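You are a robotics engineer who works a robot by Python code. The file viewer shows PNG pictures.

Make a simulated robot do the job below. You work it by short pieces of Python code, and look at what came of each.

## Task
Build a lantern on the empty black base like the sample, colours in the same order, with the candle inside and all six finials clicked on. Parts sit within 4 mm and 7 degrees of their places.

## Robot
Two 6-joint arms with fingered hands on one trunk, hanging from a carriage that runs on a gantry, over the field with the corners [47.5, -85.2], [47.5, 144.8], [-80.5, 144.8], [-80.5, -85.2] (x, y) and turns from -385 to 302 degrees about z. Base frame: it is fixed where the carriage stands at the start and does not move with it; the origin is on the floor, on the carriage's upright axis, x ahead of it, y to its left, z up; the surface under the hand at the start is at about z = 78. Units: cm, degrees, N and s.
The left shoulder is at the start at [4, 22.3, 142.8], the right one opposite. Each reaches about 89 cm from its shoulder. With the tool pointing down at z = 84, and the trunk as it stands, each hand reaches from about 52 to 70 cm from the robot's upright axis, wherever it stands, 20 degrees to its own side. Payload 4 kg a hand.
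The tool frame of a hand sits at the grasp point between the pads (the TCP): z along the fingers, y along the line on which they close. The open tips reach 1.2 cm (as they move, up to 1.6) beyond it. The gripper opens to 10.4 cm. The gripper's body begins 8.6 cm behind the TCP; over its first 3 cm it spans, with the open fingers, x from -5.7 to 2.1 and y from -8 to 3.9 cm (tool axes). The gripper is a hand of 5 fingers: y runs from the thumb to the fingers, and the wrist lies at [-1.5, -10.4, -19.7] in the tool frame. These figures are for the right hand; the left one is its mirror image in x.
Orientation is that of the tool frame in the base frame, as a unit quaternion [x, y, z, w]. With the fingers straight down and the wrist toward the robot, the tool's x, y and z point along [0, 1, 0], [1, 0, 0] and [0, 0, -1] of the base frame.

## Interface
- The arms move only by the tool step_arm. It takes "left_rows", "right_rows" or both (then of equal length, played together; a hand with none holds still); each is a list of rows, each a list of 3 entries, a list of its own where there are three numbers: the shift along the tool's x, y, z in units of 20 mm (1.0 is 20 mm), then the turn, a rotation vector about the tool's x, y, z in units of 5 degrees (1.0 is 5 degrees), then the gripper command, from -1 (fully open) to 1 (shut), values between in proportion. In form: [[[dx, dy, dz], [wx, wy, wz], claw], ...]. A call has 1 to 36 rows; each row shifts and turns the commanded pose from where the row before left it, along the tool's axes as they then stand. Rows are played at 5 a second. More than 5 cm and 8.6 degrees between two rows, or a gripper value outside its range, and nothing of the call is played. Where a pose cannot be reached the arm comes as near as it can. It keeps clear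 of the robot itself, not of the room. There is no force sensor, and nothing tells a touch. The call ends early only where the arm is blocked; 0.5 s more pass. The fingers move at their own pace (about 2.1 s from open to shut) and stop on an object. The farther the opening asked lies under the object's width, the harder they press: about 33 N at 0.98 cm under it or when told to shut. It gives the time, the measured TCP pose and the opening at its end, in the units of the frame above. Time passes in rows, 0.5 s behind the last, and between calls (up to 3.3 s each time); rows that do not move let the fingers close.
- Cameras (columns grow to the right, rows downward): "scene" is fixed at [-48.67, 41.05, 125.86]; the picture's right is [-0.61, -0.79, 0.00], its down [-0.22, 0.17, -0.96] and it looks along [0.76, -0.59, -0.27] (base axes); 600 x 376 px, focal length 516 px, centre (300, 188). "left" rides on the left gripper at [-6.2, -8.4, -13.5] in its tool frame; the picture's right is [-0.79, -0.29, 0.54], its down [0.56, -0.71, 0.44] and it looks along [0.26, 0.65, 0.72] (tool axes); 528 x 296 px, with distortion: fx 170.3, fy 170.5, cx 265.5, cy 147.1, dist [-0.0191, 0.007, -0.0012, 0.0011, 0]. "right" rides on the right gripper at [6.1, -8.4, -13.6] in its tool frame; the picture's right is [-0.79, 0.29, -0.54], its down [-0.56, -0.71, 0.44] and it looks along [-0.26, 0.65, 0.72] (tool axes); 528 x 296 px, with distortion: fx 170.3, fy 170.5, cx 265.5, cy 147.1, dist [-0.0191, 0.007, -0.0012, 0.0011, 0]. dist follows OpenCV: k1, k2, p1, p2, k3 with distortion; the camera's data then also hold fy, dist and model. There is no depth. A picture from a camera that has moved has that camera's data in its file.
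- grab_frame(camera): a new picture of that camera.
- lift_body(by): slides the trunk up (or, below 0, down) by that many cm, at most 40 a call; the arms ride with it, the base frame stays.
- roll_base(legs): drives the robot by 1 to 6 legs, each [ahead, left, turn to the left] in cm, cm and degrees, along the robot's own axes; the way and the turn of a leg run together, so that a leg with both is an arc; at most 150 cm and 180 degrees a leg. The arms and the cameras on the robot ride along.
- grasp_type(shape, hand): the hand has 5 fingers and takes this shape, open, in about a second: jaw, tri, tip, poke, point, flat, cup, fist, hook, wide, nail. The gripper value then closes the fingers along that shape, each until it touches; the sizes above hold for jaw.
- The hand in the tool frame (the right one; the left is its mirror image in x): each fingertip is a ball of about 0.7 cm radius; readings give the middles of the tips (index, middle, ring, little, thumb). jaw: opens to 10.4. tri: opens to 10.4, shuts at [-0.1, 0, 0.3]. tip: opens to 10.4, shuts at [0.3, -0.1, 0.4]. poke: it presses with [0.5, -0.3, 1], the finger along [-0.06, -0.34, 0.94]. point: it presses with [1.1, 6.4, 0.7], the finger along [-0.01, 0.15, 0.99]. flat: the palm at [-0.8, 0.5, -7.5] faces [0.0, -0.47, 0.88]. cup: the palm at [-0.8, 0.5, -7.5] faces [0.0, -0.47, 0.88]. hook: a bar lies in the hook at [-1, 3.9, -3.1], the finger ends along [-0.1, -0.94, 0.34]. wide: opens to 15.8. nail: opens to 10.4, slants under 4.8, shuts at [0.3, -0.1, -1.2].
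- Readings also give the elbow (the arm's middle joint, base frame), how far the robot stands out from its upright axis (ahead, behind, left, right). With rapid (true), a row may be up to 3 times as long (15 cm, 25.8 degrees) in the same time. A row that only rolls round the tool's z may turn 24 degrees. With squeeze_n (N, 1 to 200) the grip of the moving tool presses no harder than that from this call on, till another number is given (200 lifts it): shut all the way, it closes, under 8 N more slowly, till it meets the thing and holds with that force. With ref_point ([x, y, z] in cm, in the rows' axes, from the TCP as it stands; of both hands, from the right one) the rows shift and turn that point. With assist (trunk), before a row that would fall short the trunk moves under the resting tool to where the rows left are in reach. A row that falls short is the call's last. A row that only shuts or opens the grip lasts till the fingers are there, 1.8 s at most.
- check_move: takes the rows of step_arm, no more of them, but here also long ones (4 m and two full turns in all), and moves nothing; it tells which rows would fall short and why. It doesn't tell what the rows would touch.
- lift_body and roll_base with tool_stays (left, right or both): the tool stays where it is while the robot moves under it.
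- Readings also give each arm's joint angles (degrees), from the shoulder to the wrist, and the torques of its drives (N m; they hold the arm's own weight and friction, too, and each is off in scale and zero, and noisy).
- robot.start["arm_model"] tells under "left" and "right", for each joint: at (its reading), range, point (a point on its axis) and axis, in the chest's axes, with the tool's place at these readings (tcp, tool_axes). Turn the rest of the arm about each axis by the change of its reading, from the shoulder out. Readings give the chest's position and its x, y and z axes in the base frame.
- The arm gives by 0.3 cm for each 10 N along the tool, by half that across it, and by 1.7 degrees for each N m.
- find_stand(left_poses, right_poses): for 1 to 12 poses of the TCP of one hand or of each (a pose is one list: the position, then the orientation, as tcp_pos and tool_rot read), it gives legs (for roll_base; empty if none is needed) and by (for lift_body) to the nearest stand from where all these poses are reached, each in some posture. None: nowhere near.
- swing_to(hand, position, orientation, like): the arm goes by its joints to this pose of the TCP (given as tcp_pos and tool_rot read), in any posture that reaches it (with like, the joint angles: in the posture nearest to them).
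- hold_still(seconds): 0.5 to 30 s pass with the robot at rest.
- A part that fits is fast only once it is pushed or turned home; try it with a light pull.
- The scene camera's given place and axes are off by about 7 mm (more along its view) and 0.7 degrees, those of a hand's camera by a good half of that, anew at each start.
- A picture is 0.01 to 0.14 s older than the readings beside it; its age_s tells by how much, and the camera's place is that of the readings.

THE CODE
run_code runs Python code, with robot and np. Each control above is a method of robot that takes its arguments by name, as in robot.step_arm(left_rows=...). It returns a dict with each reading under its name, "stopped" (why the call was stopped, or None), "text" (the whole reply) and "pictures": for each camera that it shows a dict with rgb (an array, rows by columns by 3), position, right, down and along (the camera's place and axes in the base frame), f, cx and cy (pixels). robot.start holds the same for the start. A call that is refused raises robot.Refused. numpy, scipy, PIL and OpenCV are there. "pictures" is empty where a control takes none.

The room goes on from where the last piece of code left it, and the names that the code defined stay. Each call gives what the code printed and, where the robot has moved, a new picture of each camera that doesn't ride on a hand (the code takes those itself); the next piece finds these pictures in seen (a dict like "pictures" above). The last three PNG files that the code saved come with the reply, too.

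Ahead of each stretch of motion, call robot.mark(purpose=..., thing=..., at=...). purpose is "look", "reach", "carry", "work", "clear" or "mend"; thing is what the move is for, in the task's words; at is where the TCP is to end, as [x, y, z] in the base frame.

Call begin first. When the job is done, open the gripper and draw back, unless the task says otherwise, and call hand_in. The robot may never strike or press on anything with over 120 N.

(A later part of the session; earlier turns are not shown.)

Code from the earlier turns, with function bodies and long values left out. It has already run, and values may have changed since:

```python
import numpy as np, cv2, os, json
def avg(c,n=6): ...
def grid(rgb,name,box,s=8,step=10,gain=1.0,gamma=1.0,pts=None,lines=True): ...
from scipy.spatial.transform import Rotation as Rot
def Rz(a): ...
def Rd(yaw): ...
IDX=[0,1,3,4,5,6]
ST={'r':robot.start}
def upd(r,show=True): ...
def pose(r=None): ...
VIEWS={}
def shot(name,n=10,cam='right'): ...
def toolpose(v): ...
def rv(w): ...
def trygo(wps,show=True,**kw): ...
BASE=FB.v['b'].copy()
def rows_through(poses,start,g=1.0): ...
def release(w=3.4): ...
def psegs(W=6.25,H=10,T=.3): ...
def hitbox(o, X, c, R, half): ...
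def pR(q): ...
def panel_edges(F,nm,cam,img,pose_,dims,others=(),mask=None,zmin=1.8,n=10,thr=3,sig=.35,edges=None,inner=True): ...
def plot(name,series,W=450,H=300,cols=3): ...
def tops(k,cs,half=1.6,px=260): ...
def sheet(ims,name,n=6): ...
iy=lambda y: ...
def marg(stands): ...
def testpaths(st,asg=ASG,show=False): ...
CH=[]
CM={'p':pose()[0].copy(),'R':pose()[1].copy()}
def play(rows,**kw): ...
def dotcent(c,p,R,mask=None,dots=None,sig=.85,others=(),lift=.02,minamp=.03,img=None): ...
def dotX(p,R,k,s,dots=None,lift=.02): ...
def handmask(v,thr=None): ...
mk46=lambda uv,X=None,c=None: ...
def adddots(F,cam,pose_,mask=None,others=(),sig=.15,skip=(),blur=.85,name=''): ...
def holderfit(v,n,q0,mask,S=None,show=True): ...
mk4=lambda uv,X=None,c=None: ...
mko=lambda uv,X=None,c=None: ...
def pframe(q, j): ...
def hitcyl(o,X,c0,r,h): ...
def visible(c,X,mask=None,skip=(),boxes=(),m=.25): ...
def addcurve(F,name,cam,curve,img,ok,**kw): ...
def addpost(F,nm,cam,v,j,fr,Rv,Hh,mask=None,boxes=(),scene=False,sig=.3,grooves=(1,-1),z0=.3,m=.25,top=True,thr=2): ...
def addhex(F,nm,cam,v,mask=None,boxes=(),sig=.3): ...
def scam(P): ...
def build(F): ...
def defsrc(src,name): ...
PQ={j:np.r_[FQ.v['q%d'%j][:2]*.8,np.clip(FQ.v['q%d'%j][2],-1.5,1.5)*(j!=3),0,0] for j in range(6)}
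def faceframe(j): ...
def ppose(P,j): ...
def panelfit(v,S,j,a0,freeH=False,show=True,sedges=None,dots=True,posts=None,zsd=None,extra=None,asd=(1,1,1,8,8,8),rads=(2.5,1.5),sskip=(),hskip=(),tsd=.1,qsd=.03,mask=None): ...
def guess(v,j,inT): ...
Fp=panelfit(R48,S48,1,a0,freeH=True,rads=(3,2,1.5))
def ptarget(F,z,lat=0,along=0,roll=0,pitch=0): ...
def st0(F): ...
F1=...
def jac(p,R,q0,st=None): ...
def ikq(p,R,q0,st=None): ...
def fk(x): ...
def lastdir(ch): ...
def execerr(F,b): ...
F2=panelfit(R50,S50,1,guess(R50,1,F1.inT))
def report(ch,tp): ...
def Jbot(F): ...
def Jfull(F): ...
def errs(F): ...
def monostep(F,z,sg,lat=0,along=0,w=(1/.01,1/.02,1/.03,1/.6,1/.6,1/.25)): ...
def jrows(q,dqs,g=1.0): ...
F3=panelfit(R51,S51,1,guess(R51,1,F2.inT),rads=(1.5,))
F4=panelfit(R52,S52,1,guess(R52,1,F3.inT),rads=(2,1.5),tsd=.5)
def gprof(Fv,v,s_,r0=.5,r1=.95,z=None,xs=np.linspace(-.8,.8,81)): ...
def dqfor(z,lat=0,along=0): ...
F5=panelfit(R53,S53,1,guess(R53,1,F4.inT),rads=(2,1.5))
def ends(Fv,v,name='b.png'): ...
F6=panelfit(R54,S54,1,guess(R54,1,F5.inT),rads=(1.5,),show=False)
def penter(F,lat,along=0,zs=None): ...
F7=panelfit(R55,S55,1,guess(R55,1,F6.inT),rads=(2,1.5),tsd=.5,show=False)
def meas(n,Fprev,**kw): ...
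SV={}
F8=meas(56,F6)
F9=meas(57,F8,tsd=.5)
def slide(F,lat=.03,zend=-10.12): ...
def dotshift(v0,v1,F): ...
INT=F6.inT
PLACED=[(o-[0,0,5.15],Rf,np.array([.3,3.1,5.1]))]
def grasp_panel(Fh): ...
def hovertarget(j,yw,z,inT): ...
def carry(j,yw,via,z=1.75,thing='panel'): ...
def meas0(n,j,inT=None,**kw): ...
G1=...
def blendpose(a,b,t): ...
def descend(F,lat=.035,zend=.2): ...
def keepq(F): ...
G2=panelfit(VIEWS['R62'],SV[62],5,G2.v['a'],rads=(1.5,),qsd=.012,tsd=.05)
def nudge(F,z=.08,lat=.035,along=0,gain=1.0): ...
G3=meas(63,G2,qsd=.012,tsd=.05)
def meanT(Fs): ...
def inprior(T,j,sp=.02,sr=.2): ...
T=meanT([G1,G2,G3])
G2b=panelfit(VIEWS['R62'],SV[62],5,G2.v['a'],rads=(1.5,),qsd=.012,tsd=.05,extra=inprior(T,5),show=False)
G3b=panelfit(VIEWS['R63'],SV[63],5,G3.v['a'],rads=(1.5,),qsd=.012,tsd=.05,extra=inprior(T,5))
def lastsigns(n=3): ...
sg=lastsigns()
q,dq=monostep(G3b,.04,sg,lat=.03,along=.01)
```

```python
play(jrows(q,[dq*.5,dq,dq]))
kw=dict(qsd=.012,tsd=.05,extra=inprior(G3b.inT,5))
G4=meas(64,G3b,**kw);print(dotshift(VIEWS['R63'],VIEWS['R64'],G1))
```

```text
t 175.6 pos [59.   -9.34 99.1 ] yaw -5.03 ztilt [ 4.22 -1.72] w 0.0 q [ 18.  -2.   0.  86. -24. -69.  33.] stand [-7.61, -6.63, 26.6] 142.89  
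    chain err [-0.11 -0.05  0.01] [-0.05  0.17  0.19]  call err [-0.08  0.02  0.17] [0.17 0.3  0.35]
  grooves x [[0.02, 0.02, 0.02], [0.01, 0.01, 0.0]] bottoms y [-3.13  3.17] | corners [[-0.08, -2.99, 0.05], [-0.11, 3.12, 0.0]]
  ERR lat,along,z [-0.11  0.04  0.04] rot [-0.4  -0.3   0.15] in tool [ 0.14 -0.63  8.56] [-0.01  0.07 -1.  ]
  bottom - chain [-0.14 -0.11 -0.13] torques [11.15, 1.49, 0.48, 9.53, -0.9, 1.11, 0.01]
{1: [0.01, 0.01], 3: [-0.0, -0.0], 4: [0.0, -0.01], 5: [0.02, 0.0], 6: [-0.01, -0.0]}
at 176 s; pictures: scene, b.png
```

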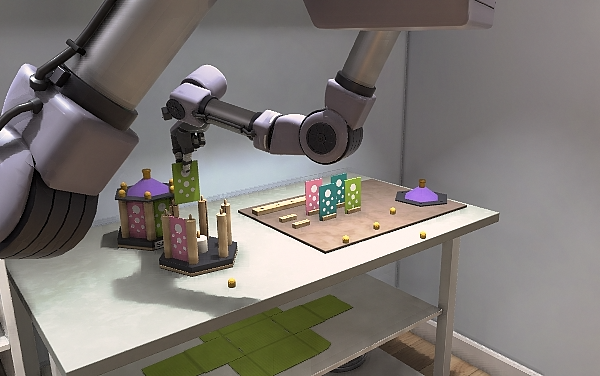

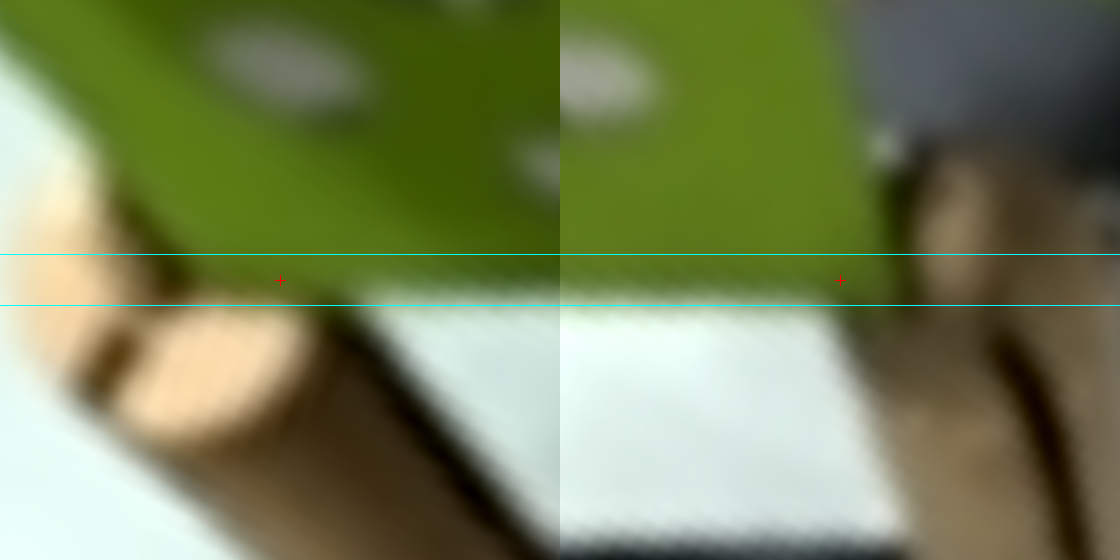

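```python
np.set_printoptions(precision=2,suppress=True,linewidth=170)
def tab(items):
    prev=None
    for nm,i,Fv in items:
        ch=CH[i];q0=ch['r']['right_joint angles'];qc=ikq(ch['Cp'],ch['CR'],q0);qv=ikq(*st0(Fv),q0);enc=np.array(q0)[IDX]
        qs=lastdir(ch)
        print(nm,'cmd move',(qc-prev) if prev is not None else qc,'last2',qs[-1]-qs[max(-4,-len(qs))],'\n     vis-cmd',qv-qc,'enc-cmd',enc-qc,'torq',np.array(ch['r']['right_joint torques'])[IDX]);prev=qc
print(len(CH))
tab([('48',4,Fp),('49',5,F1),('50',6,F2),('51',7,F3),('52',8,F4),('53',9,F5),('54',10,F6),('55',11,F7),('56',12,F8),('57',13,F9)])
tab([('61',-4,G1),('62',-3,G2b),('63',-2,G3b),('64',-1,G4)])
```

```text
22
48 cmd move [  29.82    9.08   83.71   47.51 -106.78  -72.97] last2 [ 3.99 -4.52 -5.37 -3.25 -3.76 -7.2 ] 
     vis-cmd [-0.28 -0.01  0.1  -0.17 -0.03  0.29] enc-cmd [-0.02  0.32 -0.11  0.19 -0.02  0.37] torq [14.08  3.99  8.13  0.05  0.48 -0.01]
49 cmd move [ 1.35  2.34 -4.96  8.22  0.86 -6.9 ] last2 [ 0.7   0.95 -2.42  3.47  0.27 -3.22] 
     vis-cmd [-0.16  0.07  0.15  0.02  0.08  0.04] enc-cmd [ 0.23  0.28 -0.25  0.28  0.13  0.07] torq [14.25  4.94  8.38  0.19  0.32  0.1 ]
50 cmd move [-0.4  -0.44 -1.88 -1.18  1.27 -1.29] last2 [-0.02 -0.03 -0.21 -0.08  0.14 -0.18] 
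     vis-cmd [-0.3   0.02  0.39  0.03 -0.05  0.39] enc-cmd [-0.07  0.21  0.13  0.25  0.06  0.46] torq [14.16  3.5   8.32  0.09  0.24  0.08]
51 cmd move [ 0.   -0.01 -0.24 -0.2   0.39 -0.34] last2 [ 0.   -0.01 -0.24 -0.2   0.39 -0.34] 
     vis-cmd [-0.1   0.07 -0.03  0.15 -0.2   0.27] enc-cmd [ 0.13  0.23 -0.33  0.35 -0.13  0.3 ] torq [13.28  4.85  8.8   0.18  0.14  0.04]
52 cmd move [-0.21 -0.05 -0.47 -0.19  0.61 -0.62] last2 [-0.16 -0.04 -0.35 -0.14  0.46 -0.46] 
     vis-cmd [-0.21  0.02  0.72 -0.   -0.34  0.55] enc-cmd [-0.07  0.28  0.44  0.34 -0.24  0.52] torq [12.64  4.31  7.08 -0.06  0.14  0.02]
53 cmd move [ 0.06  0.09  1.16  0.33 -0.73  1.  ] last2 [-0.02 -0.05 -0.37 -0.13  0.24 -0.31] 
     vis-cmd [-0.34 -0.06  0.47 -0.14 -0.22  0.32] enc-cmd [-0.12  0.19  0.08  0.11 -0.11  0.32] torq [13.36  3.69  8.27  0.08  0.35  0.02]
54 cmd move [ 0.   -0.01 -0.4  -0.    0.33 -0.46] last2 [ 0.   -0.01 -0.4  -0.    0.33 -0.46] 
     vis-cmd [-0.07 -0.07  0.1  -0.21 -0.24  0.35] enc-cmd [ 0.17  0.2  -0.22  0.01 -0.24  0.38] torq [14.02  4.75  8.22  0.14  0.27  0.06]
55 cmd move [ 0.09 -0.23 -1.03 -0.38  0.29 -0.63] last2 [-0.03 -0.1  -0.71 -0.24  0.46 -0.6 ] 
     vis-cmd [-0.23  0.09  0.7   0.04 -0.17  0.51] enc-cmd [-0.02  0.32  0.51  0.19 -0.03  0.51] torq [11.58  4.61  6.61 -0.2   0.24 -0.05]
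56 cmd move [ 0.03  0.15  0.66  0.28 -0.44  0.55] last2 [-0.   -0.01 -0.07 -0.02  0.04 -0.06] 
     vis-cmd [-0.44  0.02  0.52 -0.16  0.05  0.29] enc-cmd [-0.06  0.27  0.06  0.11  0.1   0.26] torq [13.77  3.6   8.22  0.11  0.34  0.02]
57 cmd move [ 0.   -0.   -0.62 -0.    0.5  -0.6 ] last2 [ 0.   -0.   -0.62 -0.    0.5  -0.6 ] 
     vis-cmd [-0.29 -0.05  0.47 -0.28 -0.11  0.53] enc-cmd [ 0.04  0.07  0.08 -0.19 -0.1   0.47] torq [13.65  3.47  8.55  0.11  0.27  0.01]
61 cmd move [ 17.51  -0.82  89.75 -22.01 -69.86  29.34] last2 [ 2.22 -5.35 -3.38 -5.7   1.38  0.36] 
     vis-cmd [ 0.05  0.21 -0.15  0.63 -0.18 -0.31] enc-cmd [ 0.19  0.32 -0.15  0.51 -0.34 -0.24] torq [12.    2.05  9.05 -0.91  1.08  0.06]
62 cmd move [ 0.6  -0.34 -3.41 -1.53  0.33  4.22] last2 [-0.05  0.01 -0.2  -0.03  0.23  0.1 ] 
     vis-cmd [-0.21  0.35 -0.    0.37  0.22 -0.07] enc-cmd [-0.    0.46  0.06  0.34  0.03 -0.07] torq [11.9   1.64  9.06 -0.93  1.02  0.06]
63 cmd move [ 0.25 -0.59 -0.61 -0.99  0.04 -0.49] last2 [ 0.25 -0.59 -0.61 -0.99  0.04 -0.49] 
     vis-cmd [-0.18 -0.01 -0.09 -0.35  0.23  0.26] enc-cmd [ 0.04  0.15 -0.23 -0.27 -0.01  0.33] torq [11.83  0.56  9.13 -1.05  1.19  0.12]
64 cmd move [-0.21 -0.   -0.08 -0.25  0.51 -0.  ] last2 [-0.21 -0.   -0.08 -0.25  0.51 -0.  ] 
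     vis-cmd [-0.28  0.09  0.24  0.25 -0.   -0.16] enc-cmd [ 0.05  0.25  0.15  0.38 -0.22 -0.17] torq [11.15  1.49  9.53 -0.9   1.11  0.01]
at 176 s; pictures: none, as the robot has not moved
```

```python
def hold(s=1.0):
    q0=np.array(ST['r']['right_joint angles']);r=upd(robot.hold_still(seconds=s));print('   joints changed',(np.array(r['right_joint angles'])-q0)[IDX]);return r
hold(1.0)
G5=meas(65,G4,**kw)
```

```text
t 176.6 pos [59.01 -9.35 99.11] yaw -5.03 ztilt [ 4.22 -1.72] w 0.0 q [ 18.  -1.   0.  86. -24. -69.  33.] stand [-7.61, -6.63, 26.6] 142.89  
   joints changed [0.  0.1 0.  0.  0.  0. ]
  grooves x [[0.02, 0.02, 0.02], [0.0, 0.0, -0.0]] bottoms y [-3.13  3.17] | corners [[-0.05, -3.0, 0.06], [-0.09, 3.11, 0.01]]
  ERR lat,along,z [-0.08  0.03  0.05] rot [-0.41 -0.34  0.16] in tool [ 0.14 -0.62  8.56] [-0.01  0.07 -1.  ]
  bottom - chain [-0.11 -0.13 -0.12] torques [11.73, 1.07, 0.47, 9.18, -0.99, 0.99, 0.05]
at 177 s; pictures: scene, b.png
```

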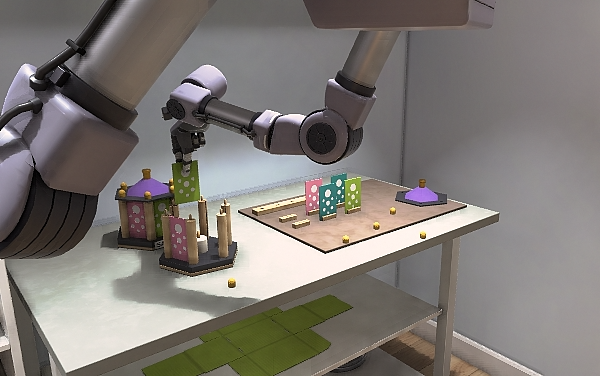

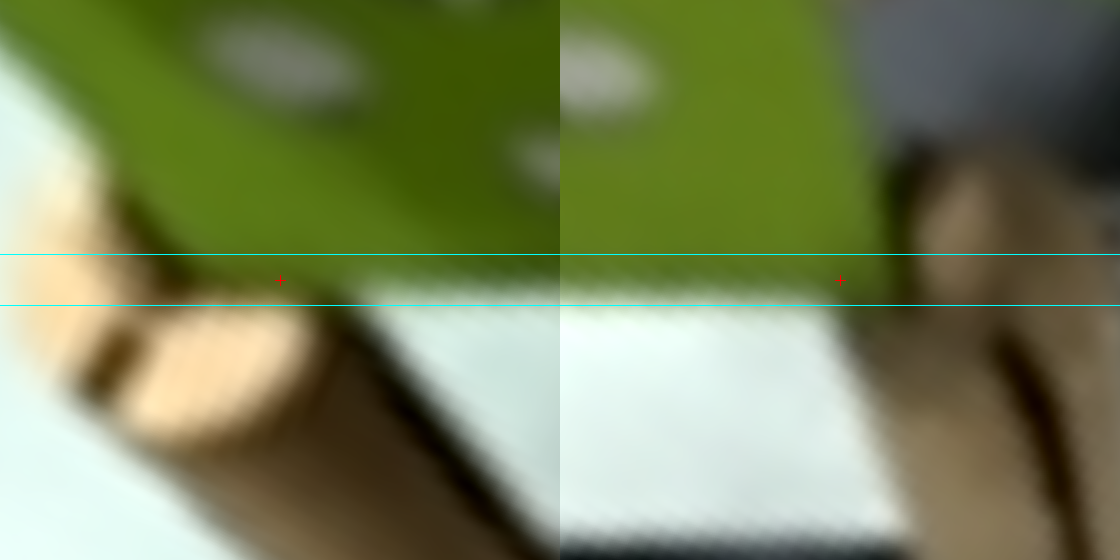

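```python
HIST={}
def logerr(F,ch=None,w=1.0):
    ch=ch or CH[-1];o,Rf=faceframe(F.j)
    eb=errs(F)[:3]-(Rf.T@(ch['Cp']+ch['CR']@F.inT[0]-o)-F.mid);er=np.degrees(Rot.from_matrix(F.c['tR']@ch['CR'].T).as_rotvec())
    HIST.setdefault(F.j,[]).append((eb,er,np.ones(3)*w))
def ctarget(F,z,lat=.035,along=0):
    H=HIST[F.j];w=np.array([h[2] for h in H]);eb=(np.array([h[0] for h in H])*w).sum(0)/w.sum(0);er=np.average([h[1] for h in H],0,w[:,2])
    o,Rf=faceframe(F.j);R=rv(er).T@Rf@Rz(F.gyaw)@F.inT[1].T
    return o+Rf@(F.mid+[lat,along,z]-eb)-R@F.inT[0],R
def cplay(ps_): play(rows_through(ps_,(CM['p'].copy(),CM['R'].copy())))
def tap(F,lat=.035,along=0,zs=(.14,.12,0,-.14,-.22)): cplay([ctarget(F,z,lat,along) for z in zs])
HIST[5]=[]
for Fv,i,w in ((G1,-4,.5),(G2b,-3,1),(G3b,-2,1),(G4,-1,.5),(G5,-1,.5)): logerr(Fv,CH[i],w)
print([h[0] for h in HIST[5]])
tap(G5)
G6=meas(66,G5,qsd=.012,tsd=.3,extra=inprior(G3b.inT,5,.04,.4));print(dotshift(VIEWS['R63'],VIEWS['R66'],G1))
```

```text
[array([-0.09, -0.04, -0.18]), array([ 0.05, -0.24, -0.17]), array([-0.  , -0.14, -0.13]), array([-0.14, -0.11, -0.13]), array([-0.11, -0.13, -0.12])]
t 177.8 pos [59.07 -9.4  98.74] yaw -5.03 ztilt [ 3.9  -1.55] w 0.0 q [ 18.  -1.   0.  85. -24. -69.  33.] stand [-7.61, -6.63, 26.6] 142.89  
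    chain err [-0.12 -0.02 -0.1 ] [-0.37  0.16  0.23]  call err [-0.02  0.04 -0.13] [-0.32 -0.    0.05]
  grooves x [[0.02, 0.02, 0.02], [-0.02, -0.02, -0.02]] bottoms y [-3.11  3.19] | corners [[0.02, -3.01, -0.2], [-0.01, 3.1, -0.19]]
  ERR lat,along,z [ 0.01  0.01 -0.19] rot [ 0.03  0.09 -0.05] in tool [ 0.15 -0.62  8.58] [-0.02  0.07 -1.  ]
  bottom - chain [-0.08 -0.14 -0.09] torques [11.23, 1.22, 0.51, 8.83, -1.03, 1.1, 0.1]
{1: [0.0, -0.0], 3: [-0.0, -0.01], 4: [-0.0, -0.0], 5: [0.02, 0.02], 6: [-0.05, 0.0]}
at 178 s; pictures: scene, b.png
```

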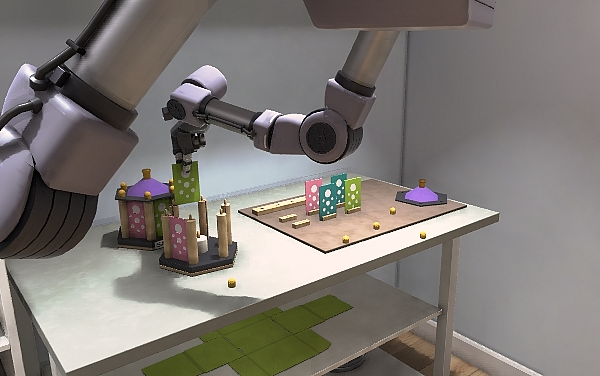

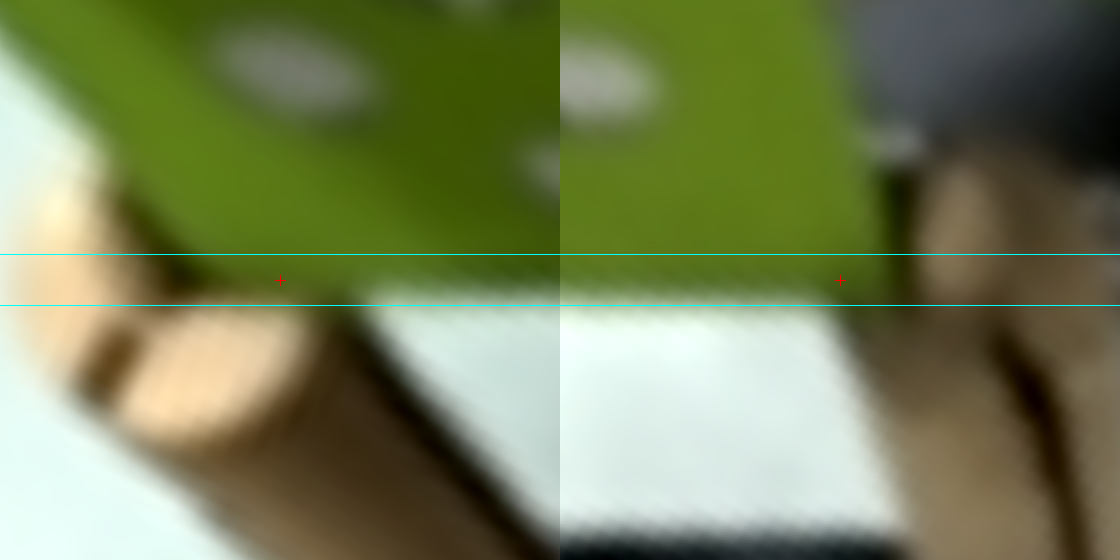

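```python
def cslide(F,thing,lat=.02,zend=-10.12):
    z0=errs(F)[2];zs=[z0-.3,z0-.9,-2.3,-3.9,-5.6,-7.2,-8.5,-9.35,-9.8,zend+.07,zend]
    ps_=[ctarget(F,z,lat,0) for z in zs];robot.mark(purpose='work',thing=thing,at=list(map(float,ps_[-1][0])))
    cplay(ps_);print('  torques',ST['r']['right_joint torques'])
logerr(G6);cslide(G6,'green panel')
def seatcheck(n,F,v0):
    v=shot('R%d'%n,10);S=avg('scene',6);SV[n]=S;p,R=toolpose(v)
    print('  bottom z by reading %.2f'%((p+R@F.inT[0])[2]-BASE[2]),dotshift(v0,v,F))
    grid(v['rgb'],'a.png',(170,120,330,250),s=7,gain=1.4,gamma=.7,lines=False);grid(S['rgb'],'c.png',(140,180,250,280),s=8,gain=1.1,gamma=0.8,lines=False)
seatcheck(67,G6,VIEWS['R66'])
```

```text
t 180.2 pos [59.24 -9.39 89.08] yaw -5.03 ztilt [ 3.91 -1.39] w 0.0 q [ 17.  -1.   0.  68. -28. -52.  42.] stand [-7.61, -6.63, 26.6] 142.89  
    chain err [ 0.07 -0.05  0.13] [0.   0.17 0.08]  call err [0.22 0.04 0.23] [ 0.37  0.   -0.16]
  torques [10.7, 1.38, 0.67, 8.51, -0.93, 0.97, 0.09]
  bottom z by reading 0.10 {1: [-0.18, 0.1], 3: [-0.2, -0.09], 4: [-0.33, 0.36], 5: [-0.32, 0.17], 6: [-0.39, 0.3]}
at 180 s; pictures: scene, a.png, c.png
```

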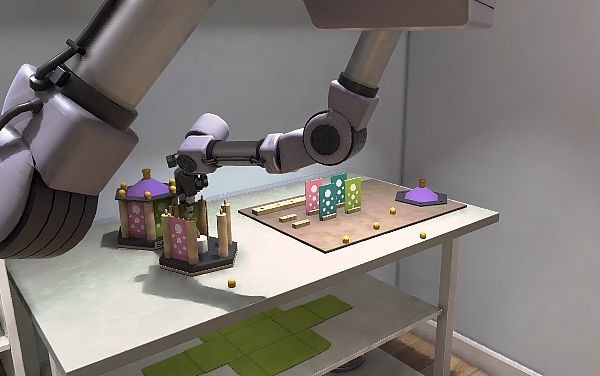

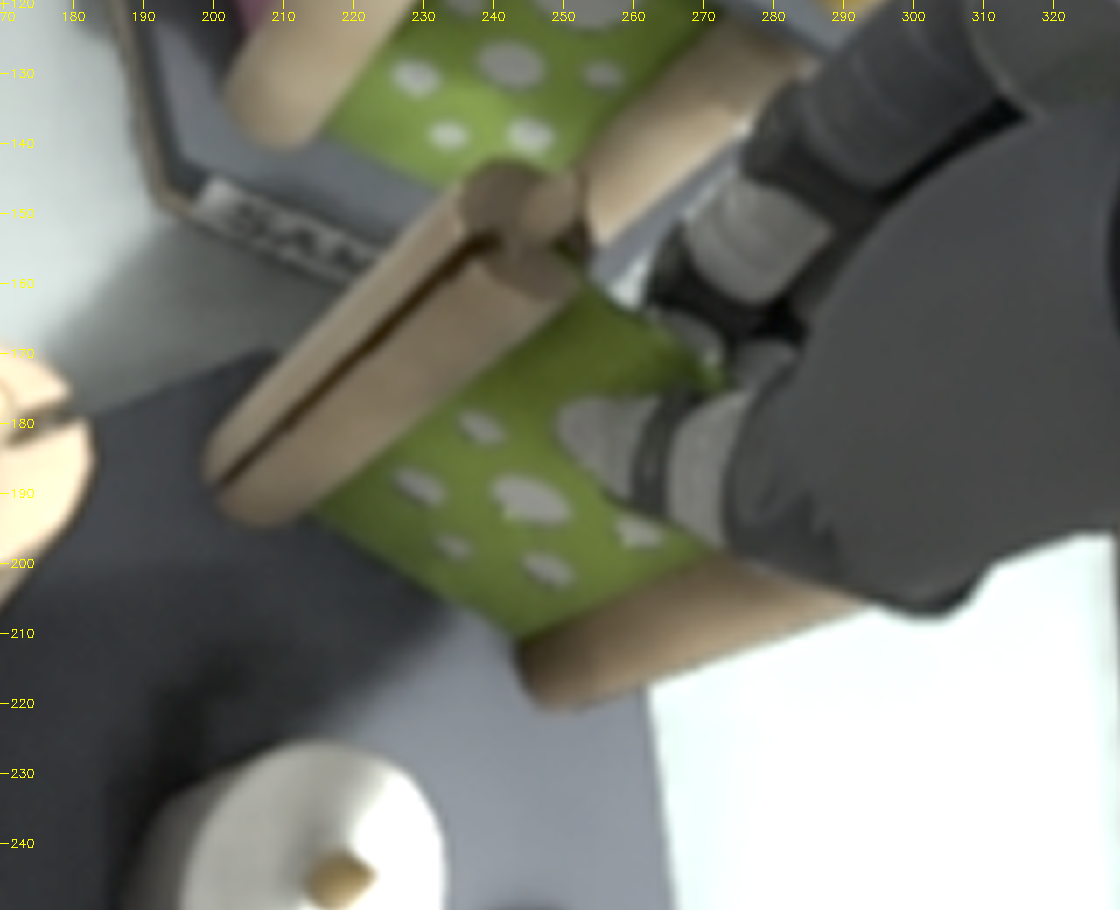

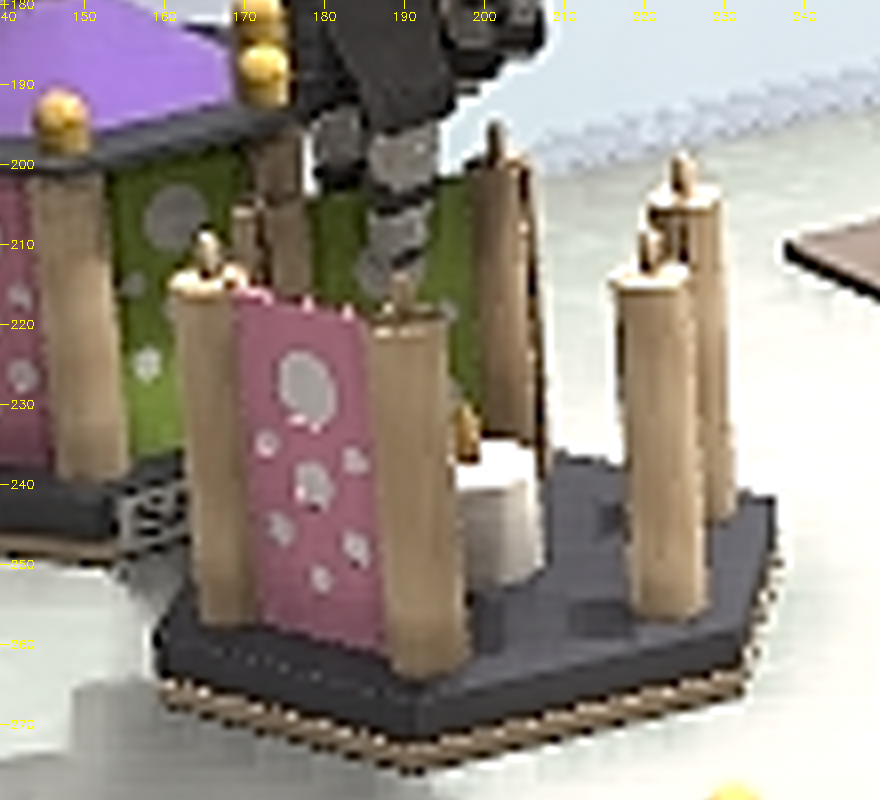

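```python
def placed(j):
    o,Rf=faceframe(j);PLACED.append((o-[0,0,5.15],Rf,np.array([.3,3.1,5.1])))
def nextpanel(n,done,nxt,xy,q0,via):
    p,R=pose();robot.mark(purpose='clear',thing=done,at=[float(p[0]),float(p[1]),94.0])
    release(2.2)
    robot.mark(purpose='reach',thing=nxt,at=[xy[0],xy[1],87.75])
    r=trygo([(p+[0,0,4.6],R,None,2.2)]+[(np.array(w[:3],float),Rd(w[3]),None) for w in via]+[((*xy,91.0),Rd(0),None)],blend=2.0)
    if not r: return
    v=shot('R%d'%n,12);SV[n]=avg('scene',8)
    grid(v['rgb'],'a.png',(170,130,390,280),s=5.5,gain=1.3,gamma=.75,lines=False);grid(SV[n]['rgb'],'c.png',(100,160,380,290),s=4.5,gain=1.1,gamma=0.8,lines=False)
    return holderfit(v,nxt,q0,mko)
placed(5);INT2=G3b.inT
INT=(.5*(INT[0]+INT2[0]),Rot.from_matrix(np.array([INT[1],INT2[1]])).mean().as_matrix())
Fh=nextpanel(68,'green panel','teal panel',(53.9,-48.65),(53.62,-48.65,1.8,0),[(58,-17,95.5,-3),(54.5,-42,93.8,0)])
```

```text
t 181.7 pos [59.19 -9.51 88.88] yaw -5.03 ztilt [ 3.91 -1.39] w 2.32 q [ 17.  -1.   0.  68. -28. -52.  42.] stand [-7.61, -6.63, 26.6] 142.89  
    chain err [ 0.02 -0.17 -0.07] [0.   0.17 0.08]  call err [-0.05 -0.12 -0.2 ] [0. 0. 0.]
 min margin 22 at row 2, max joint step 8
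t 185.4 pos [ 53.72 -48.63  91.06] yaw 0.00 ztilt [ 0.16 -0.16] w 2.34 q [-24.  56.   0.  84.  32. -30.  40.] stand [-7.61, -6.63, 26.6] 142.89  
    chain err [-0.1  -0.15  0.  ] [-0.16  0.    0.08]  call err [-0.18  0.02  0.06] [-0.16 -0.16 -0.  ]
   rows 16 err [-0.18  0.02  0.06] [-0.16 -0.16  0.  ]
  q [ 53.49  -48.651   1.966  -0.066] +- [0.04 0.01 0.58 0.37]
  z [79.1] +- [0.03]
  e04 n2 -0.10/0.04; e26 n7 -0.16/0.57
  dots 4 grip point [ 53.77 -48.65  87.39] - tcp [ 0.11 -0.04 -3.64]
at 185 s; pictures: scene, a.png, c.png
```

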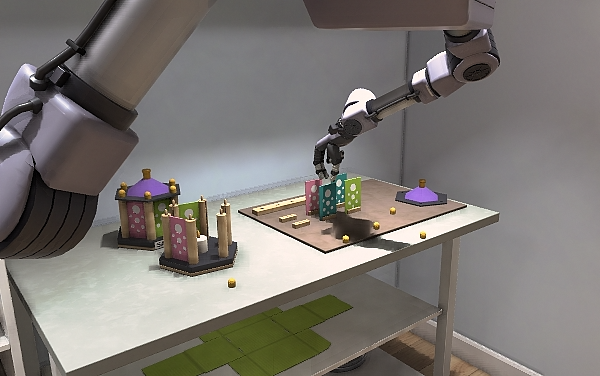

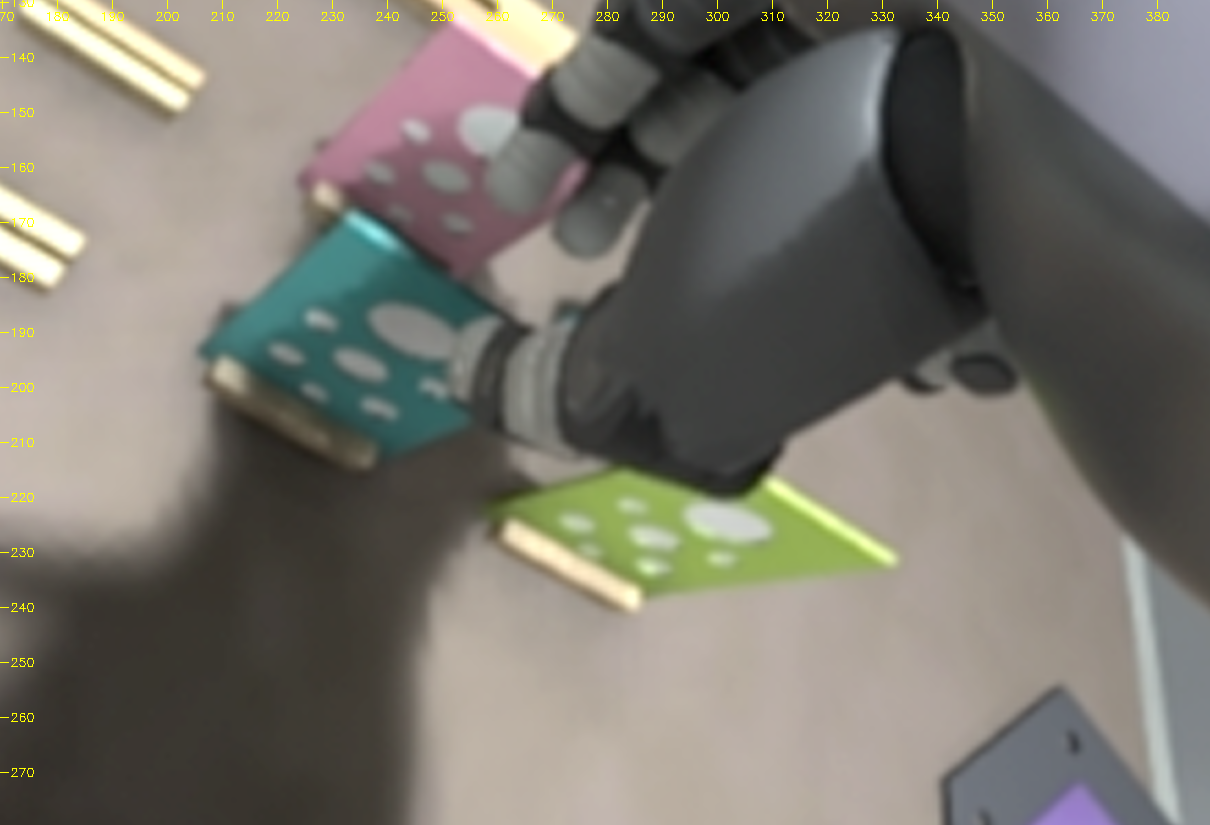

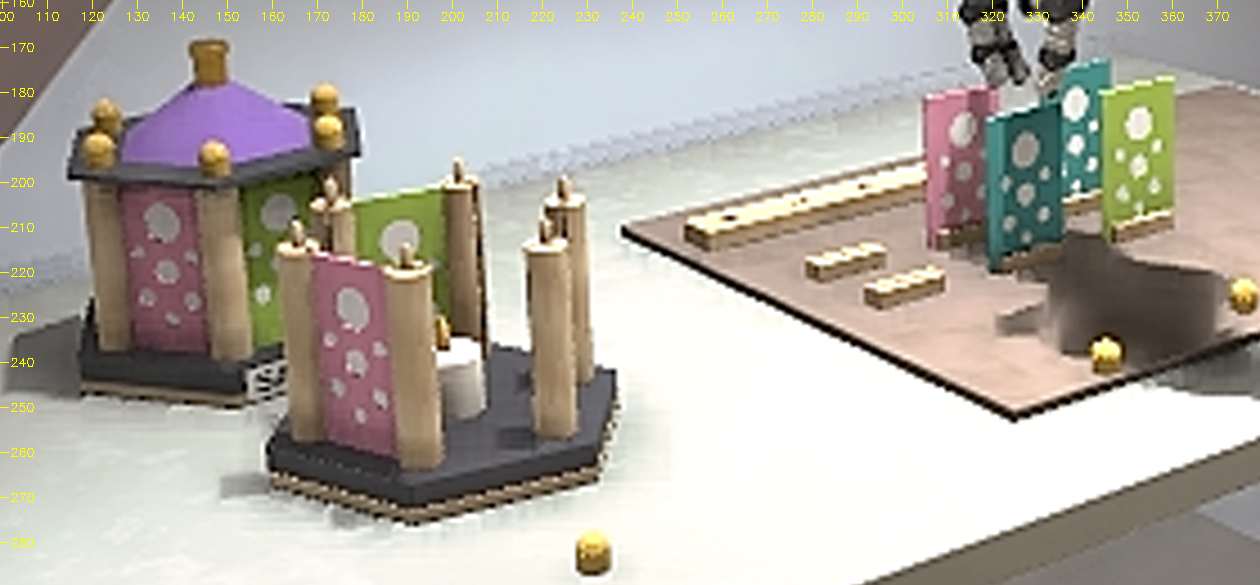

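```python
grasp_panel(Fh)
r=carry(0,52.28,[(54.3,-33,97,.3),(55,-21.5,101.3,.65)],thing='teal panel')
if r:
    K1=meas0(69,0);K1.draw(VIEWS['R69'],'a.png',(170,130,300,250),9,sel='H');K1.draw(SV[69],'c.png',(140,140,220,250),9,sel='S')
```

```text
t 187.7 pos [ 53.94 -48.56  87.82] yaw 0.00 ztilt [ 0.08 -0.08] w 0.0 q [-18.  50.   0.  77.  34. -30.  30.] stand [-7.61, -6.63, 26.6] 142.89  
    chain err [-0.07 -0.05  0.04] [-0.25 -0.04  0.06]  call err [0.03 0.11 0.04] [-0.09 -0.04 -0.02]
   rows 4 err [0.09 0.09 0.07] [-0.08 -0.08  0.  ]
  tips [[0.61, 0.67, 0.44], [-1.02, 0.44, 0.37], [-0.03, -0.75, 0.29]]
  clearance to pins 0.45
 min margin 22 at row 0, max joint step 8
t 191.6 pos [ 57.    -4.   100.81] yaw 55.89 ztilt [3.4  3.27] w 0.0 q [ 20.   9.   0.  93.  27. -76. -28.] stand [-7.61, -6.63, 26.6] 142.89  
    chain err [ 0.02 -0.11 -0.04] [-0.49  0.09 -0.19]  call err [ 0.14 -0.11  0.11] [-0.24  0.13 -0.24]
   rows 17 err [ 0.14 -0.11  0.11] [-0.24  0.13 -0.24]
  H01 n12 -0.03/0.18; H67 n4 0.09/0.14; H04 n8 -0.14/0.13; H26 n12 -0.09/0.08; S01 n8 0.29/0.36; S04 n8 0.02/0.23; S26 n9 -0.06/0.17; Hh0 n5 -0.08/0.04; Hh1 n6 0.03/0.09; Hh2 n8 -0.03/0.09; Hp0s9 n8 -0.10/0.55; Hp0t1 n2 -0.15/0.04; Hp0g-1 n7 0.06/0.17; Hp0t-1 n2 0.21/0.02; Hp0o n2 0.15/0.13; Hp0f n2 0.19/0.01; Sp0s1 n2 0.25/0.03; Sp0s8 n2 -0.11/0.06; Sp0g-1 n2 0.05/0.10; Hp1s1 n10 0.04/0.17; Hp1s8 n4 -0.19/0.08; Hp1t1 n2 -0.08/0.08; Hp1t-1 n2 0.48/0.02; Hp1o n2 -0.40/0.02; Hp1f n1 0.18/0.00; Sp1s6 n7 0.19/0.43; Sp1g-1 n2 -0.12/0.49; Sp1f n3 0.24/0.18
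  dots [1, 2, 3, 4, 5, 6] [0.01 0.14 0.07 0.09 0.18 0.01 0.03 0.11 0.22 0.03 0.04 0.14]
   d [-0.01  0.03 -0.03 -0.05 -0.02  0.04] +- [0.03 0.03 0.04 0.08 0.09 0.1 ]
   a [-0.06 -0.33  1.6  -0.88 -0.    0.23] +- [0.02 0.03 0.05 0.18 0.15 0.23]
   q0 [-0.01  0.01 -0.73  0.03 -0.07] +- [0.02 0.02 1.17 0.09 0.09]
   q1 [ 0.03 -0.01 -0.1   0.05  0.03] +- [0.02 0.02 1.24 0.09 0.09]
  grooves x [[-0.0, 0.0, 0.0], [0.01, 0.0, 0.0]] bottoms y [-3.13  3.11] | corners [[-0.04, -3.39, 1.65], [-0.07, 2.72, 1.55]]
  ERR lat,along,z [-0.06 -0.32  1.63] rot [-0.88 -0.    0.29] in tool [-0.04 -0.78  8.78] [-0.    0.08 -1.  ]
  bottom - chain [-0.2  -0.04 -0.08] torques [11.66, 4.5, 0.58, 9.48, -0.3, 1.22, 0.13]
at 192 s; pictures: scene, b.png, a.png, c.png
```

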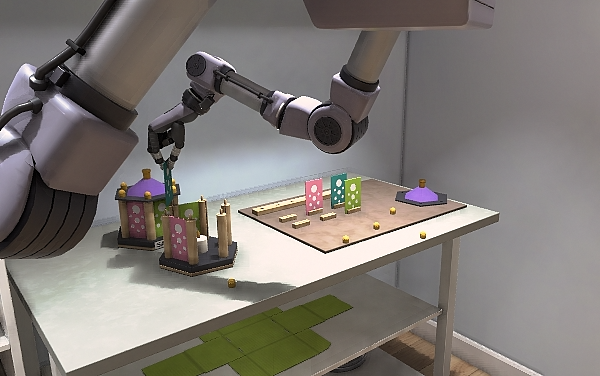

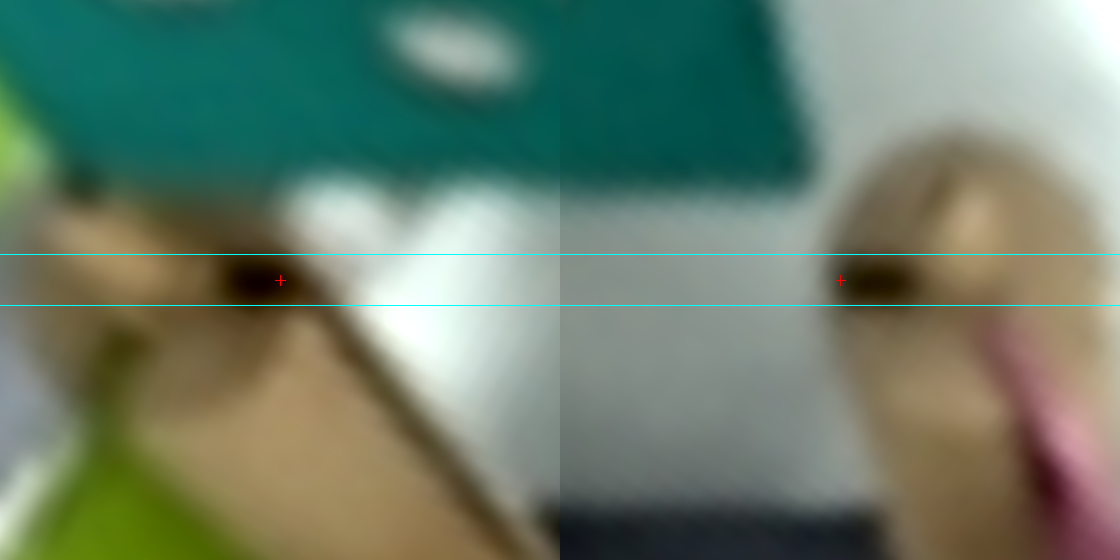

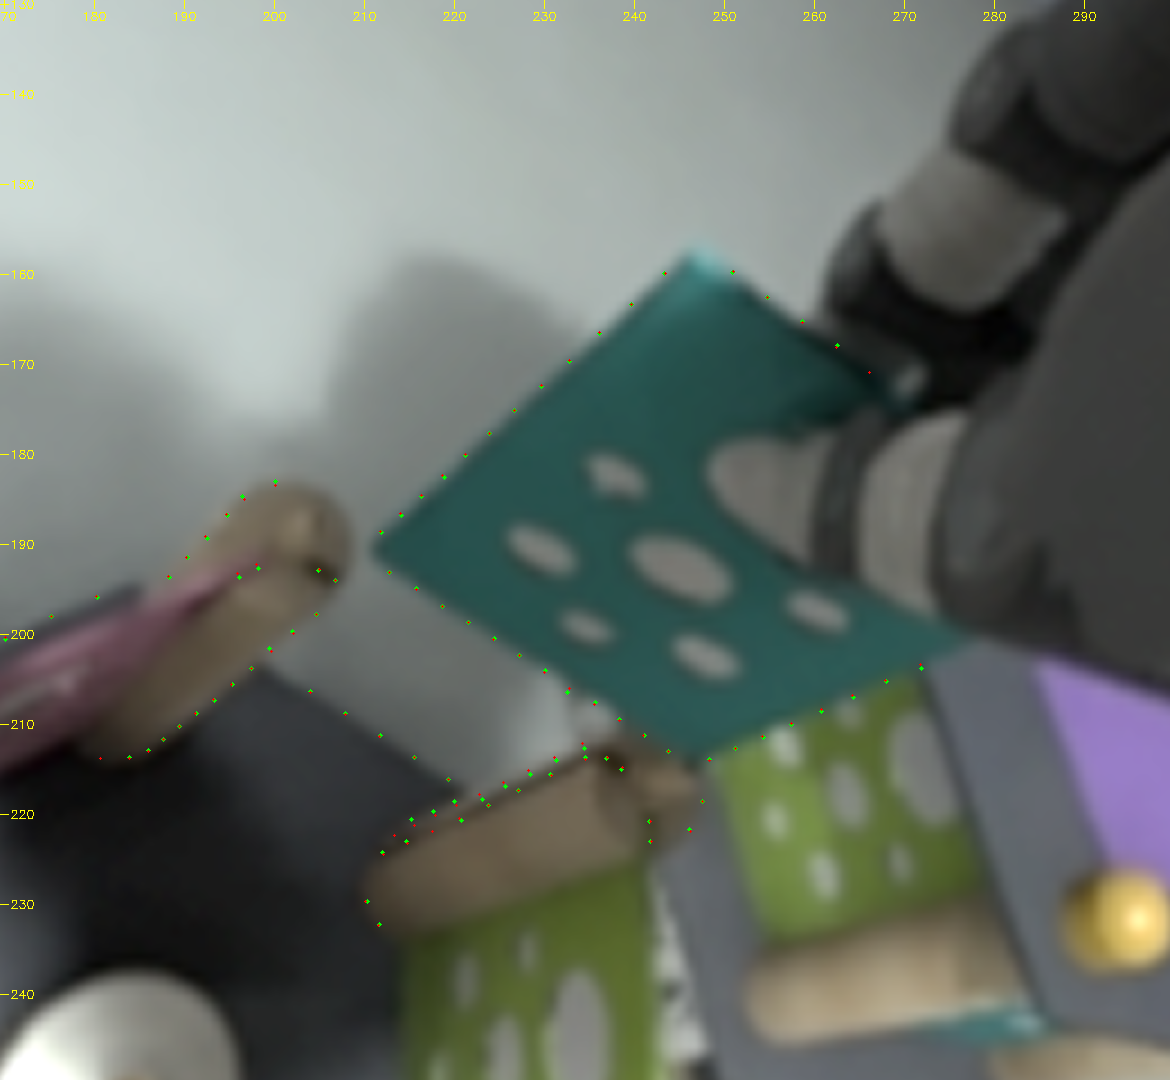

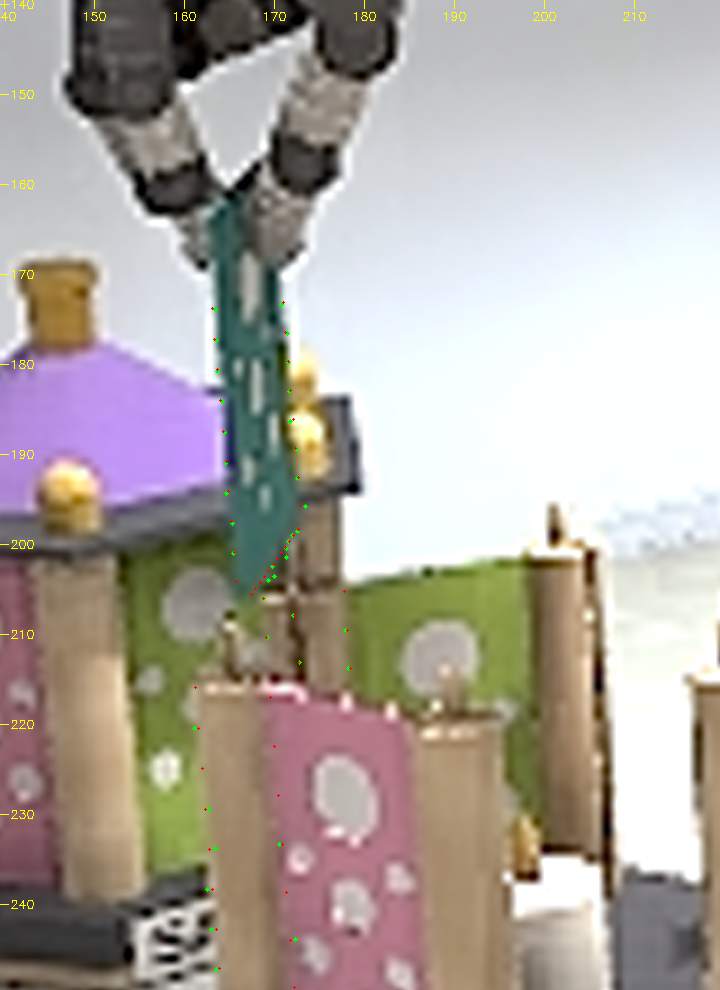

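```python
DONE=[1,5]
def skips(j):
    o=[]
    for k in (j,(j+1)%6):
        for s_,f in ((-1,k),(1,(k-1)%6)):
            if f in DONE: o+=['%sp%d%s%d'%(c,k,t,s_) for c in 'HS' for t in 'gt']
    return tuple(o)
def zprior(L,j,sd=.05):
    def extra(F,cam): F.extra(lambda P:np.array([((cam(P)['tR'].T@(ppose(P,j)[0]-cam(P)['tp']))[2]-L)/sd]))
    return extra
GB=np.array([-.12,-.13,-.10]);GRb=np.array([-.2,.12,0.])
def newhist(F,w=.8):
    o,Rf=faceframe(F.j);HIST[F.j]=[(Rf.T@GB,GRb,np.ones(3)*1.5)];logerr(F,w=w);print('  hist',[h[0] for h in HIST[F.j]])
def cdescend(F,lat=.035,zend=.22):
    z0=errs(F)[2];a=ctarget(F,max(z0,1.65),lat);c0=(CM['p'].copy(),CM['R'].copy())
    cplay([blendpose(c0,a,.45),blendpose(c0,a,.9)]+[ctarget(F,z,lat) for z in (1.45,1.05,.62,zend+.14,zend+.03,zend)])
K1=panelfit(VIEWS['R69'],SV[69],0,K1.v['a'],rads=(1.5,),hskip=skips(0)+('S01',),extra=zprior(8.68,0))
keepq(K1);newhist(K1);cdescend(K1)
kw=dict(qsd=.015,tsd=.07,hskip=skips(0)+('S01',))
K2=meas(70,K1,extra=inprior(K1.inT,0,.03,.3),**kw);print(dotshift(VIEWS['R69'],VIEWS['R70'],K1));logerr(K2)
```

```text
H01 n12 0.02/0.18; H67 n3 0.09/0.14; H04 n8 -0.14/0.11; H26 n12 -0.10/0.09; S04 n8 0.14/0.22; S26 n9 -0.02/0.18; Hh0 n5 -0.12/0.04; Hh1 n6 -0.00/0.09; Hh2 n8 -0.02/0.09; Hp0s9 n8 -0.07/0.54; Hp0g-1 n7 0.10/0.17; Hp0t-1 n2 0.17/0.03; Hp0o n2 0.19/0.13; Hp0f n2 0.17/0.01; Sp0s1 n2 0.17/0.03; Sp0s8 n2 -0.22/0.08; Sp0g-1 n2 -0.03/0.10; Hp1s1 n10 -0.02/0.16; Hp1s8 n4 -0.25/0.09; Hp1t1 n2 -0.04/0.09; Hp1o n2 -0.33/0.02; Hp1f n1 0.13/0.00; Sp1s6 n8 0.13/0.45; Sp1f n3 0.26/0.16
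  dots [1, 2, 3, 4, 5, 6] [0.02 0.16 0.1  0.12 0.15 0.01 0.08 0.11 0.18 0.02 0.05 0.13]
   d [ 0.    0.05 -0.02 -0.1   0.03  0.05] +- [0.03 0.03 0.05 0.08 0.09 0.1 ]
   a [-0.06 -0.31  1.68 -0.9  -0.14  0.33] +- [0.02 0.03 0.05 0.18 0.14 0.23]
   q0 [ 0.01  0.01 -0.54  0.02 -0.05] +- [0.02 0.02 1.26 0.09 0.1 ]
   q1 [ 0.03  0.01 -1.34 -0.01  0.03] +- [0.02 0.02 1.38 0.09 0.09]
  grooves x [[0.01, 0.01, 0.02], [0.02, 0.01, 0.01]] bottoms y [-3.13  3.12] | corners [[-0.05, -3.36, 1.73], [-0.08, 2.75, 1.64]]
  ERR lat,along,z [-0.08 -0.3   1.7 ] rot [-0.9  -0.14  0.34] in tool [-0.02 -0.8   8.71] [-0.    0.08 -1.  ]
  hist [array([-0.18,  0.02, -0.1 ]), array([-0.18, -0.04, -0.07])]
t 193.5 pos [56.86 -3.75 99.25] yaw 55.42 ztilt [2.64 3.86] w 0.0 q [ 20.   8.   0.  91.  28. -74. -28.] stand [-7.61, -6.63, 26.6] 142.89  
    chain err [-0.1  -0.08 -0.14] [-0.03  0.08 -0.2 ]  call err [-0.12  0.04 -0.1 ] [ 0.46 -0.   -0.01]
  grooves x [[0.01, 0.01, 0.01], [0.04, 0.03, 0.02]] bottoms y [-3.13  3.14] | corners [[0.12, -2.87, 0.07], [0.11, 3.24, 0.13]]
  ERR lat,along,z [0.09 0.19 0.11] rot [ 0.57 -0.06  0.31] in tool [ 0.06 -0.81  8.75] [-0.01  0.08 -1.  ]
  bottom - chain [-0.1   0.11 -0.16] torques [11.83, 3.92, 0.58, 9.1, -0.25, 1.23, -0.01]
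{1: [-0.45, -0.09], 3: [-0.3, -0.06], 4: [-0.66, -0.18], 5: [-0.51, -0.11], 6: [-0.53, -0.1]}
at 193 s; pictures: scene, b.png
```

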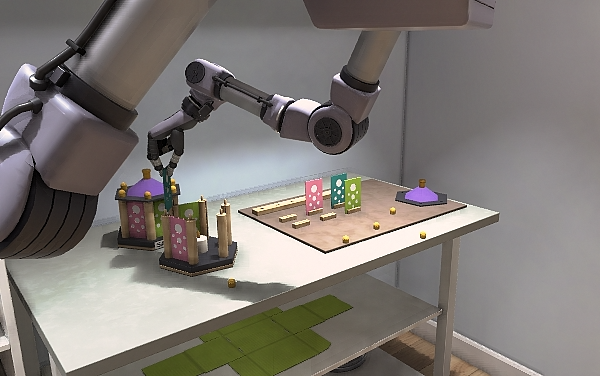

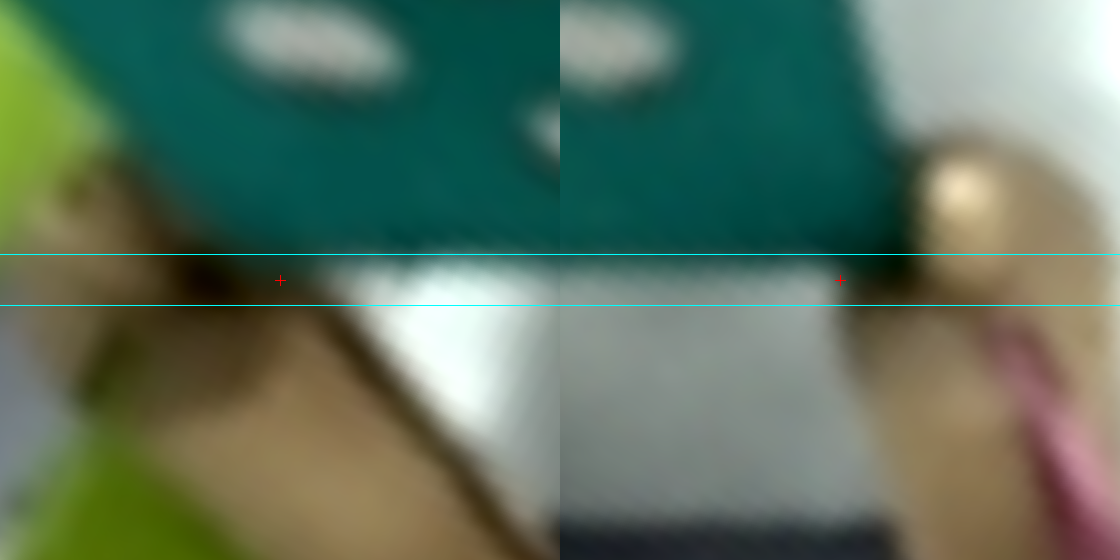

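```python
K2b=panelfit(VIEWS['R70'],SV[70],0,K2.v['a'],rads=(1.5,),extra=zprior(8.69,0,.03),show=False,**kw)
K2b.mid=K1.mid.copy();K2b.gyaw=K1.gyaw
HIST[0].pop();logerr(K2b,w=1.3);print([h[0] for h in HIST[0]])
tap(K2b,along=-.01,zs=(.22,.18,.04,-.14,-.24))
K3=meas(71,K2b,extra=inprior(K2b.inT,0,.04,.4),**{**kw,'tsd':.3});print(dotshift(VIEWS['R70'],VIEWS['R71'],K1))
```

```text
grooves x [[0.01, 0.01, 0.01], [0.04, 0.03, 0.02]] bottoms y [-3.13  3.13] | corners [[0.11, -2.82, 0.09], [0.07, 3.29, 0.19]]
  ERR lat,along,z [0.07 0.23 0.15] rot [ 1.01 -0.09  0.58] in tool [ 0.11 -0.83  8.71] [-0.02  0.08 -1.  ]
[array([-0.18,  0.02, -0.1 ]), array([-0.18, -0.04, -0.07]), array([-0.1 ,  0.11, -0.15])]
t 194.5 pos [57.07 -3.72 99.17] yaw 55.52 ztilt [3.55 3.33] w 0.0 q [ 20.   8.   0.  91.  27. -73. -28.] stand [-7.61, -6.63, 26.6] 142.9  
    chain err [ 0.08 -0.02  0.22] [-0.07 -0.08  0.33]  call err [0.18 0.06 0.36] [-0.04 -0.16  0.53]
  grooves x [[-0.08, -0.08, -0.08], [0.08, 0.07, 0.06]] bottoms y [-3.11  3.07] | corners [[0.12, -3.1, 0.07], [0.09, 3.01, 0.08]]
  ERR lat,along,z [ 0.11 -0.03  0.1 ] rot [0.09 0.39 1.76] in tool [ 0.12 -0.87  8.71] [-0.02  0.09 -1.  ]
  bottom - chain [-0.06 -0.    0.23] torques [9.68, 2.94, 0.65, 6.75, -0.43, 0.47, -0.03]
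{1: [-0.0, -0.04], 3: [0.01, -0.15], 4: [-0.11, 0.04], 5: [-0.16, -0.01], 6: [-0.22, 0.11]}
at 195 s; pictures: scene, b.png
```

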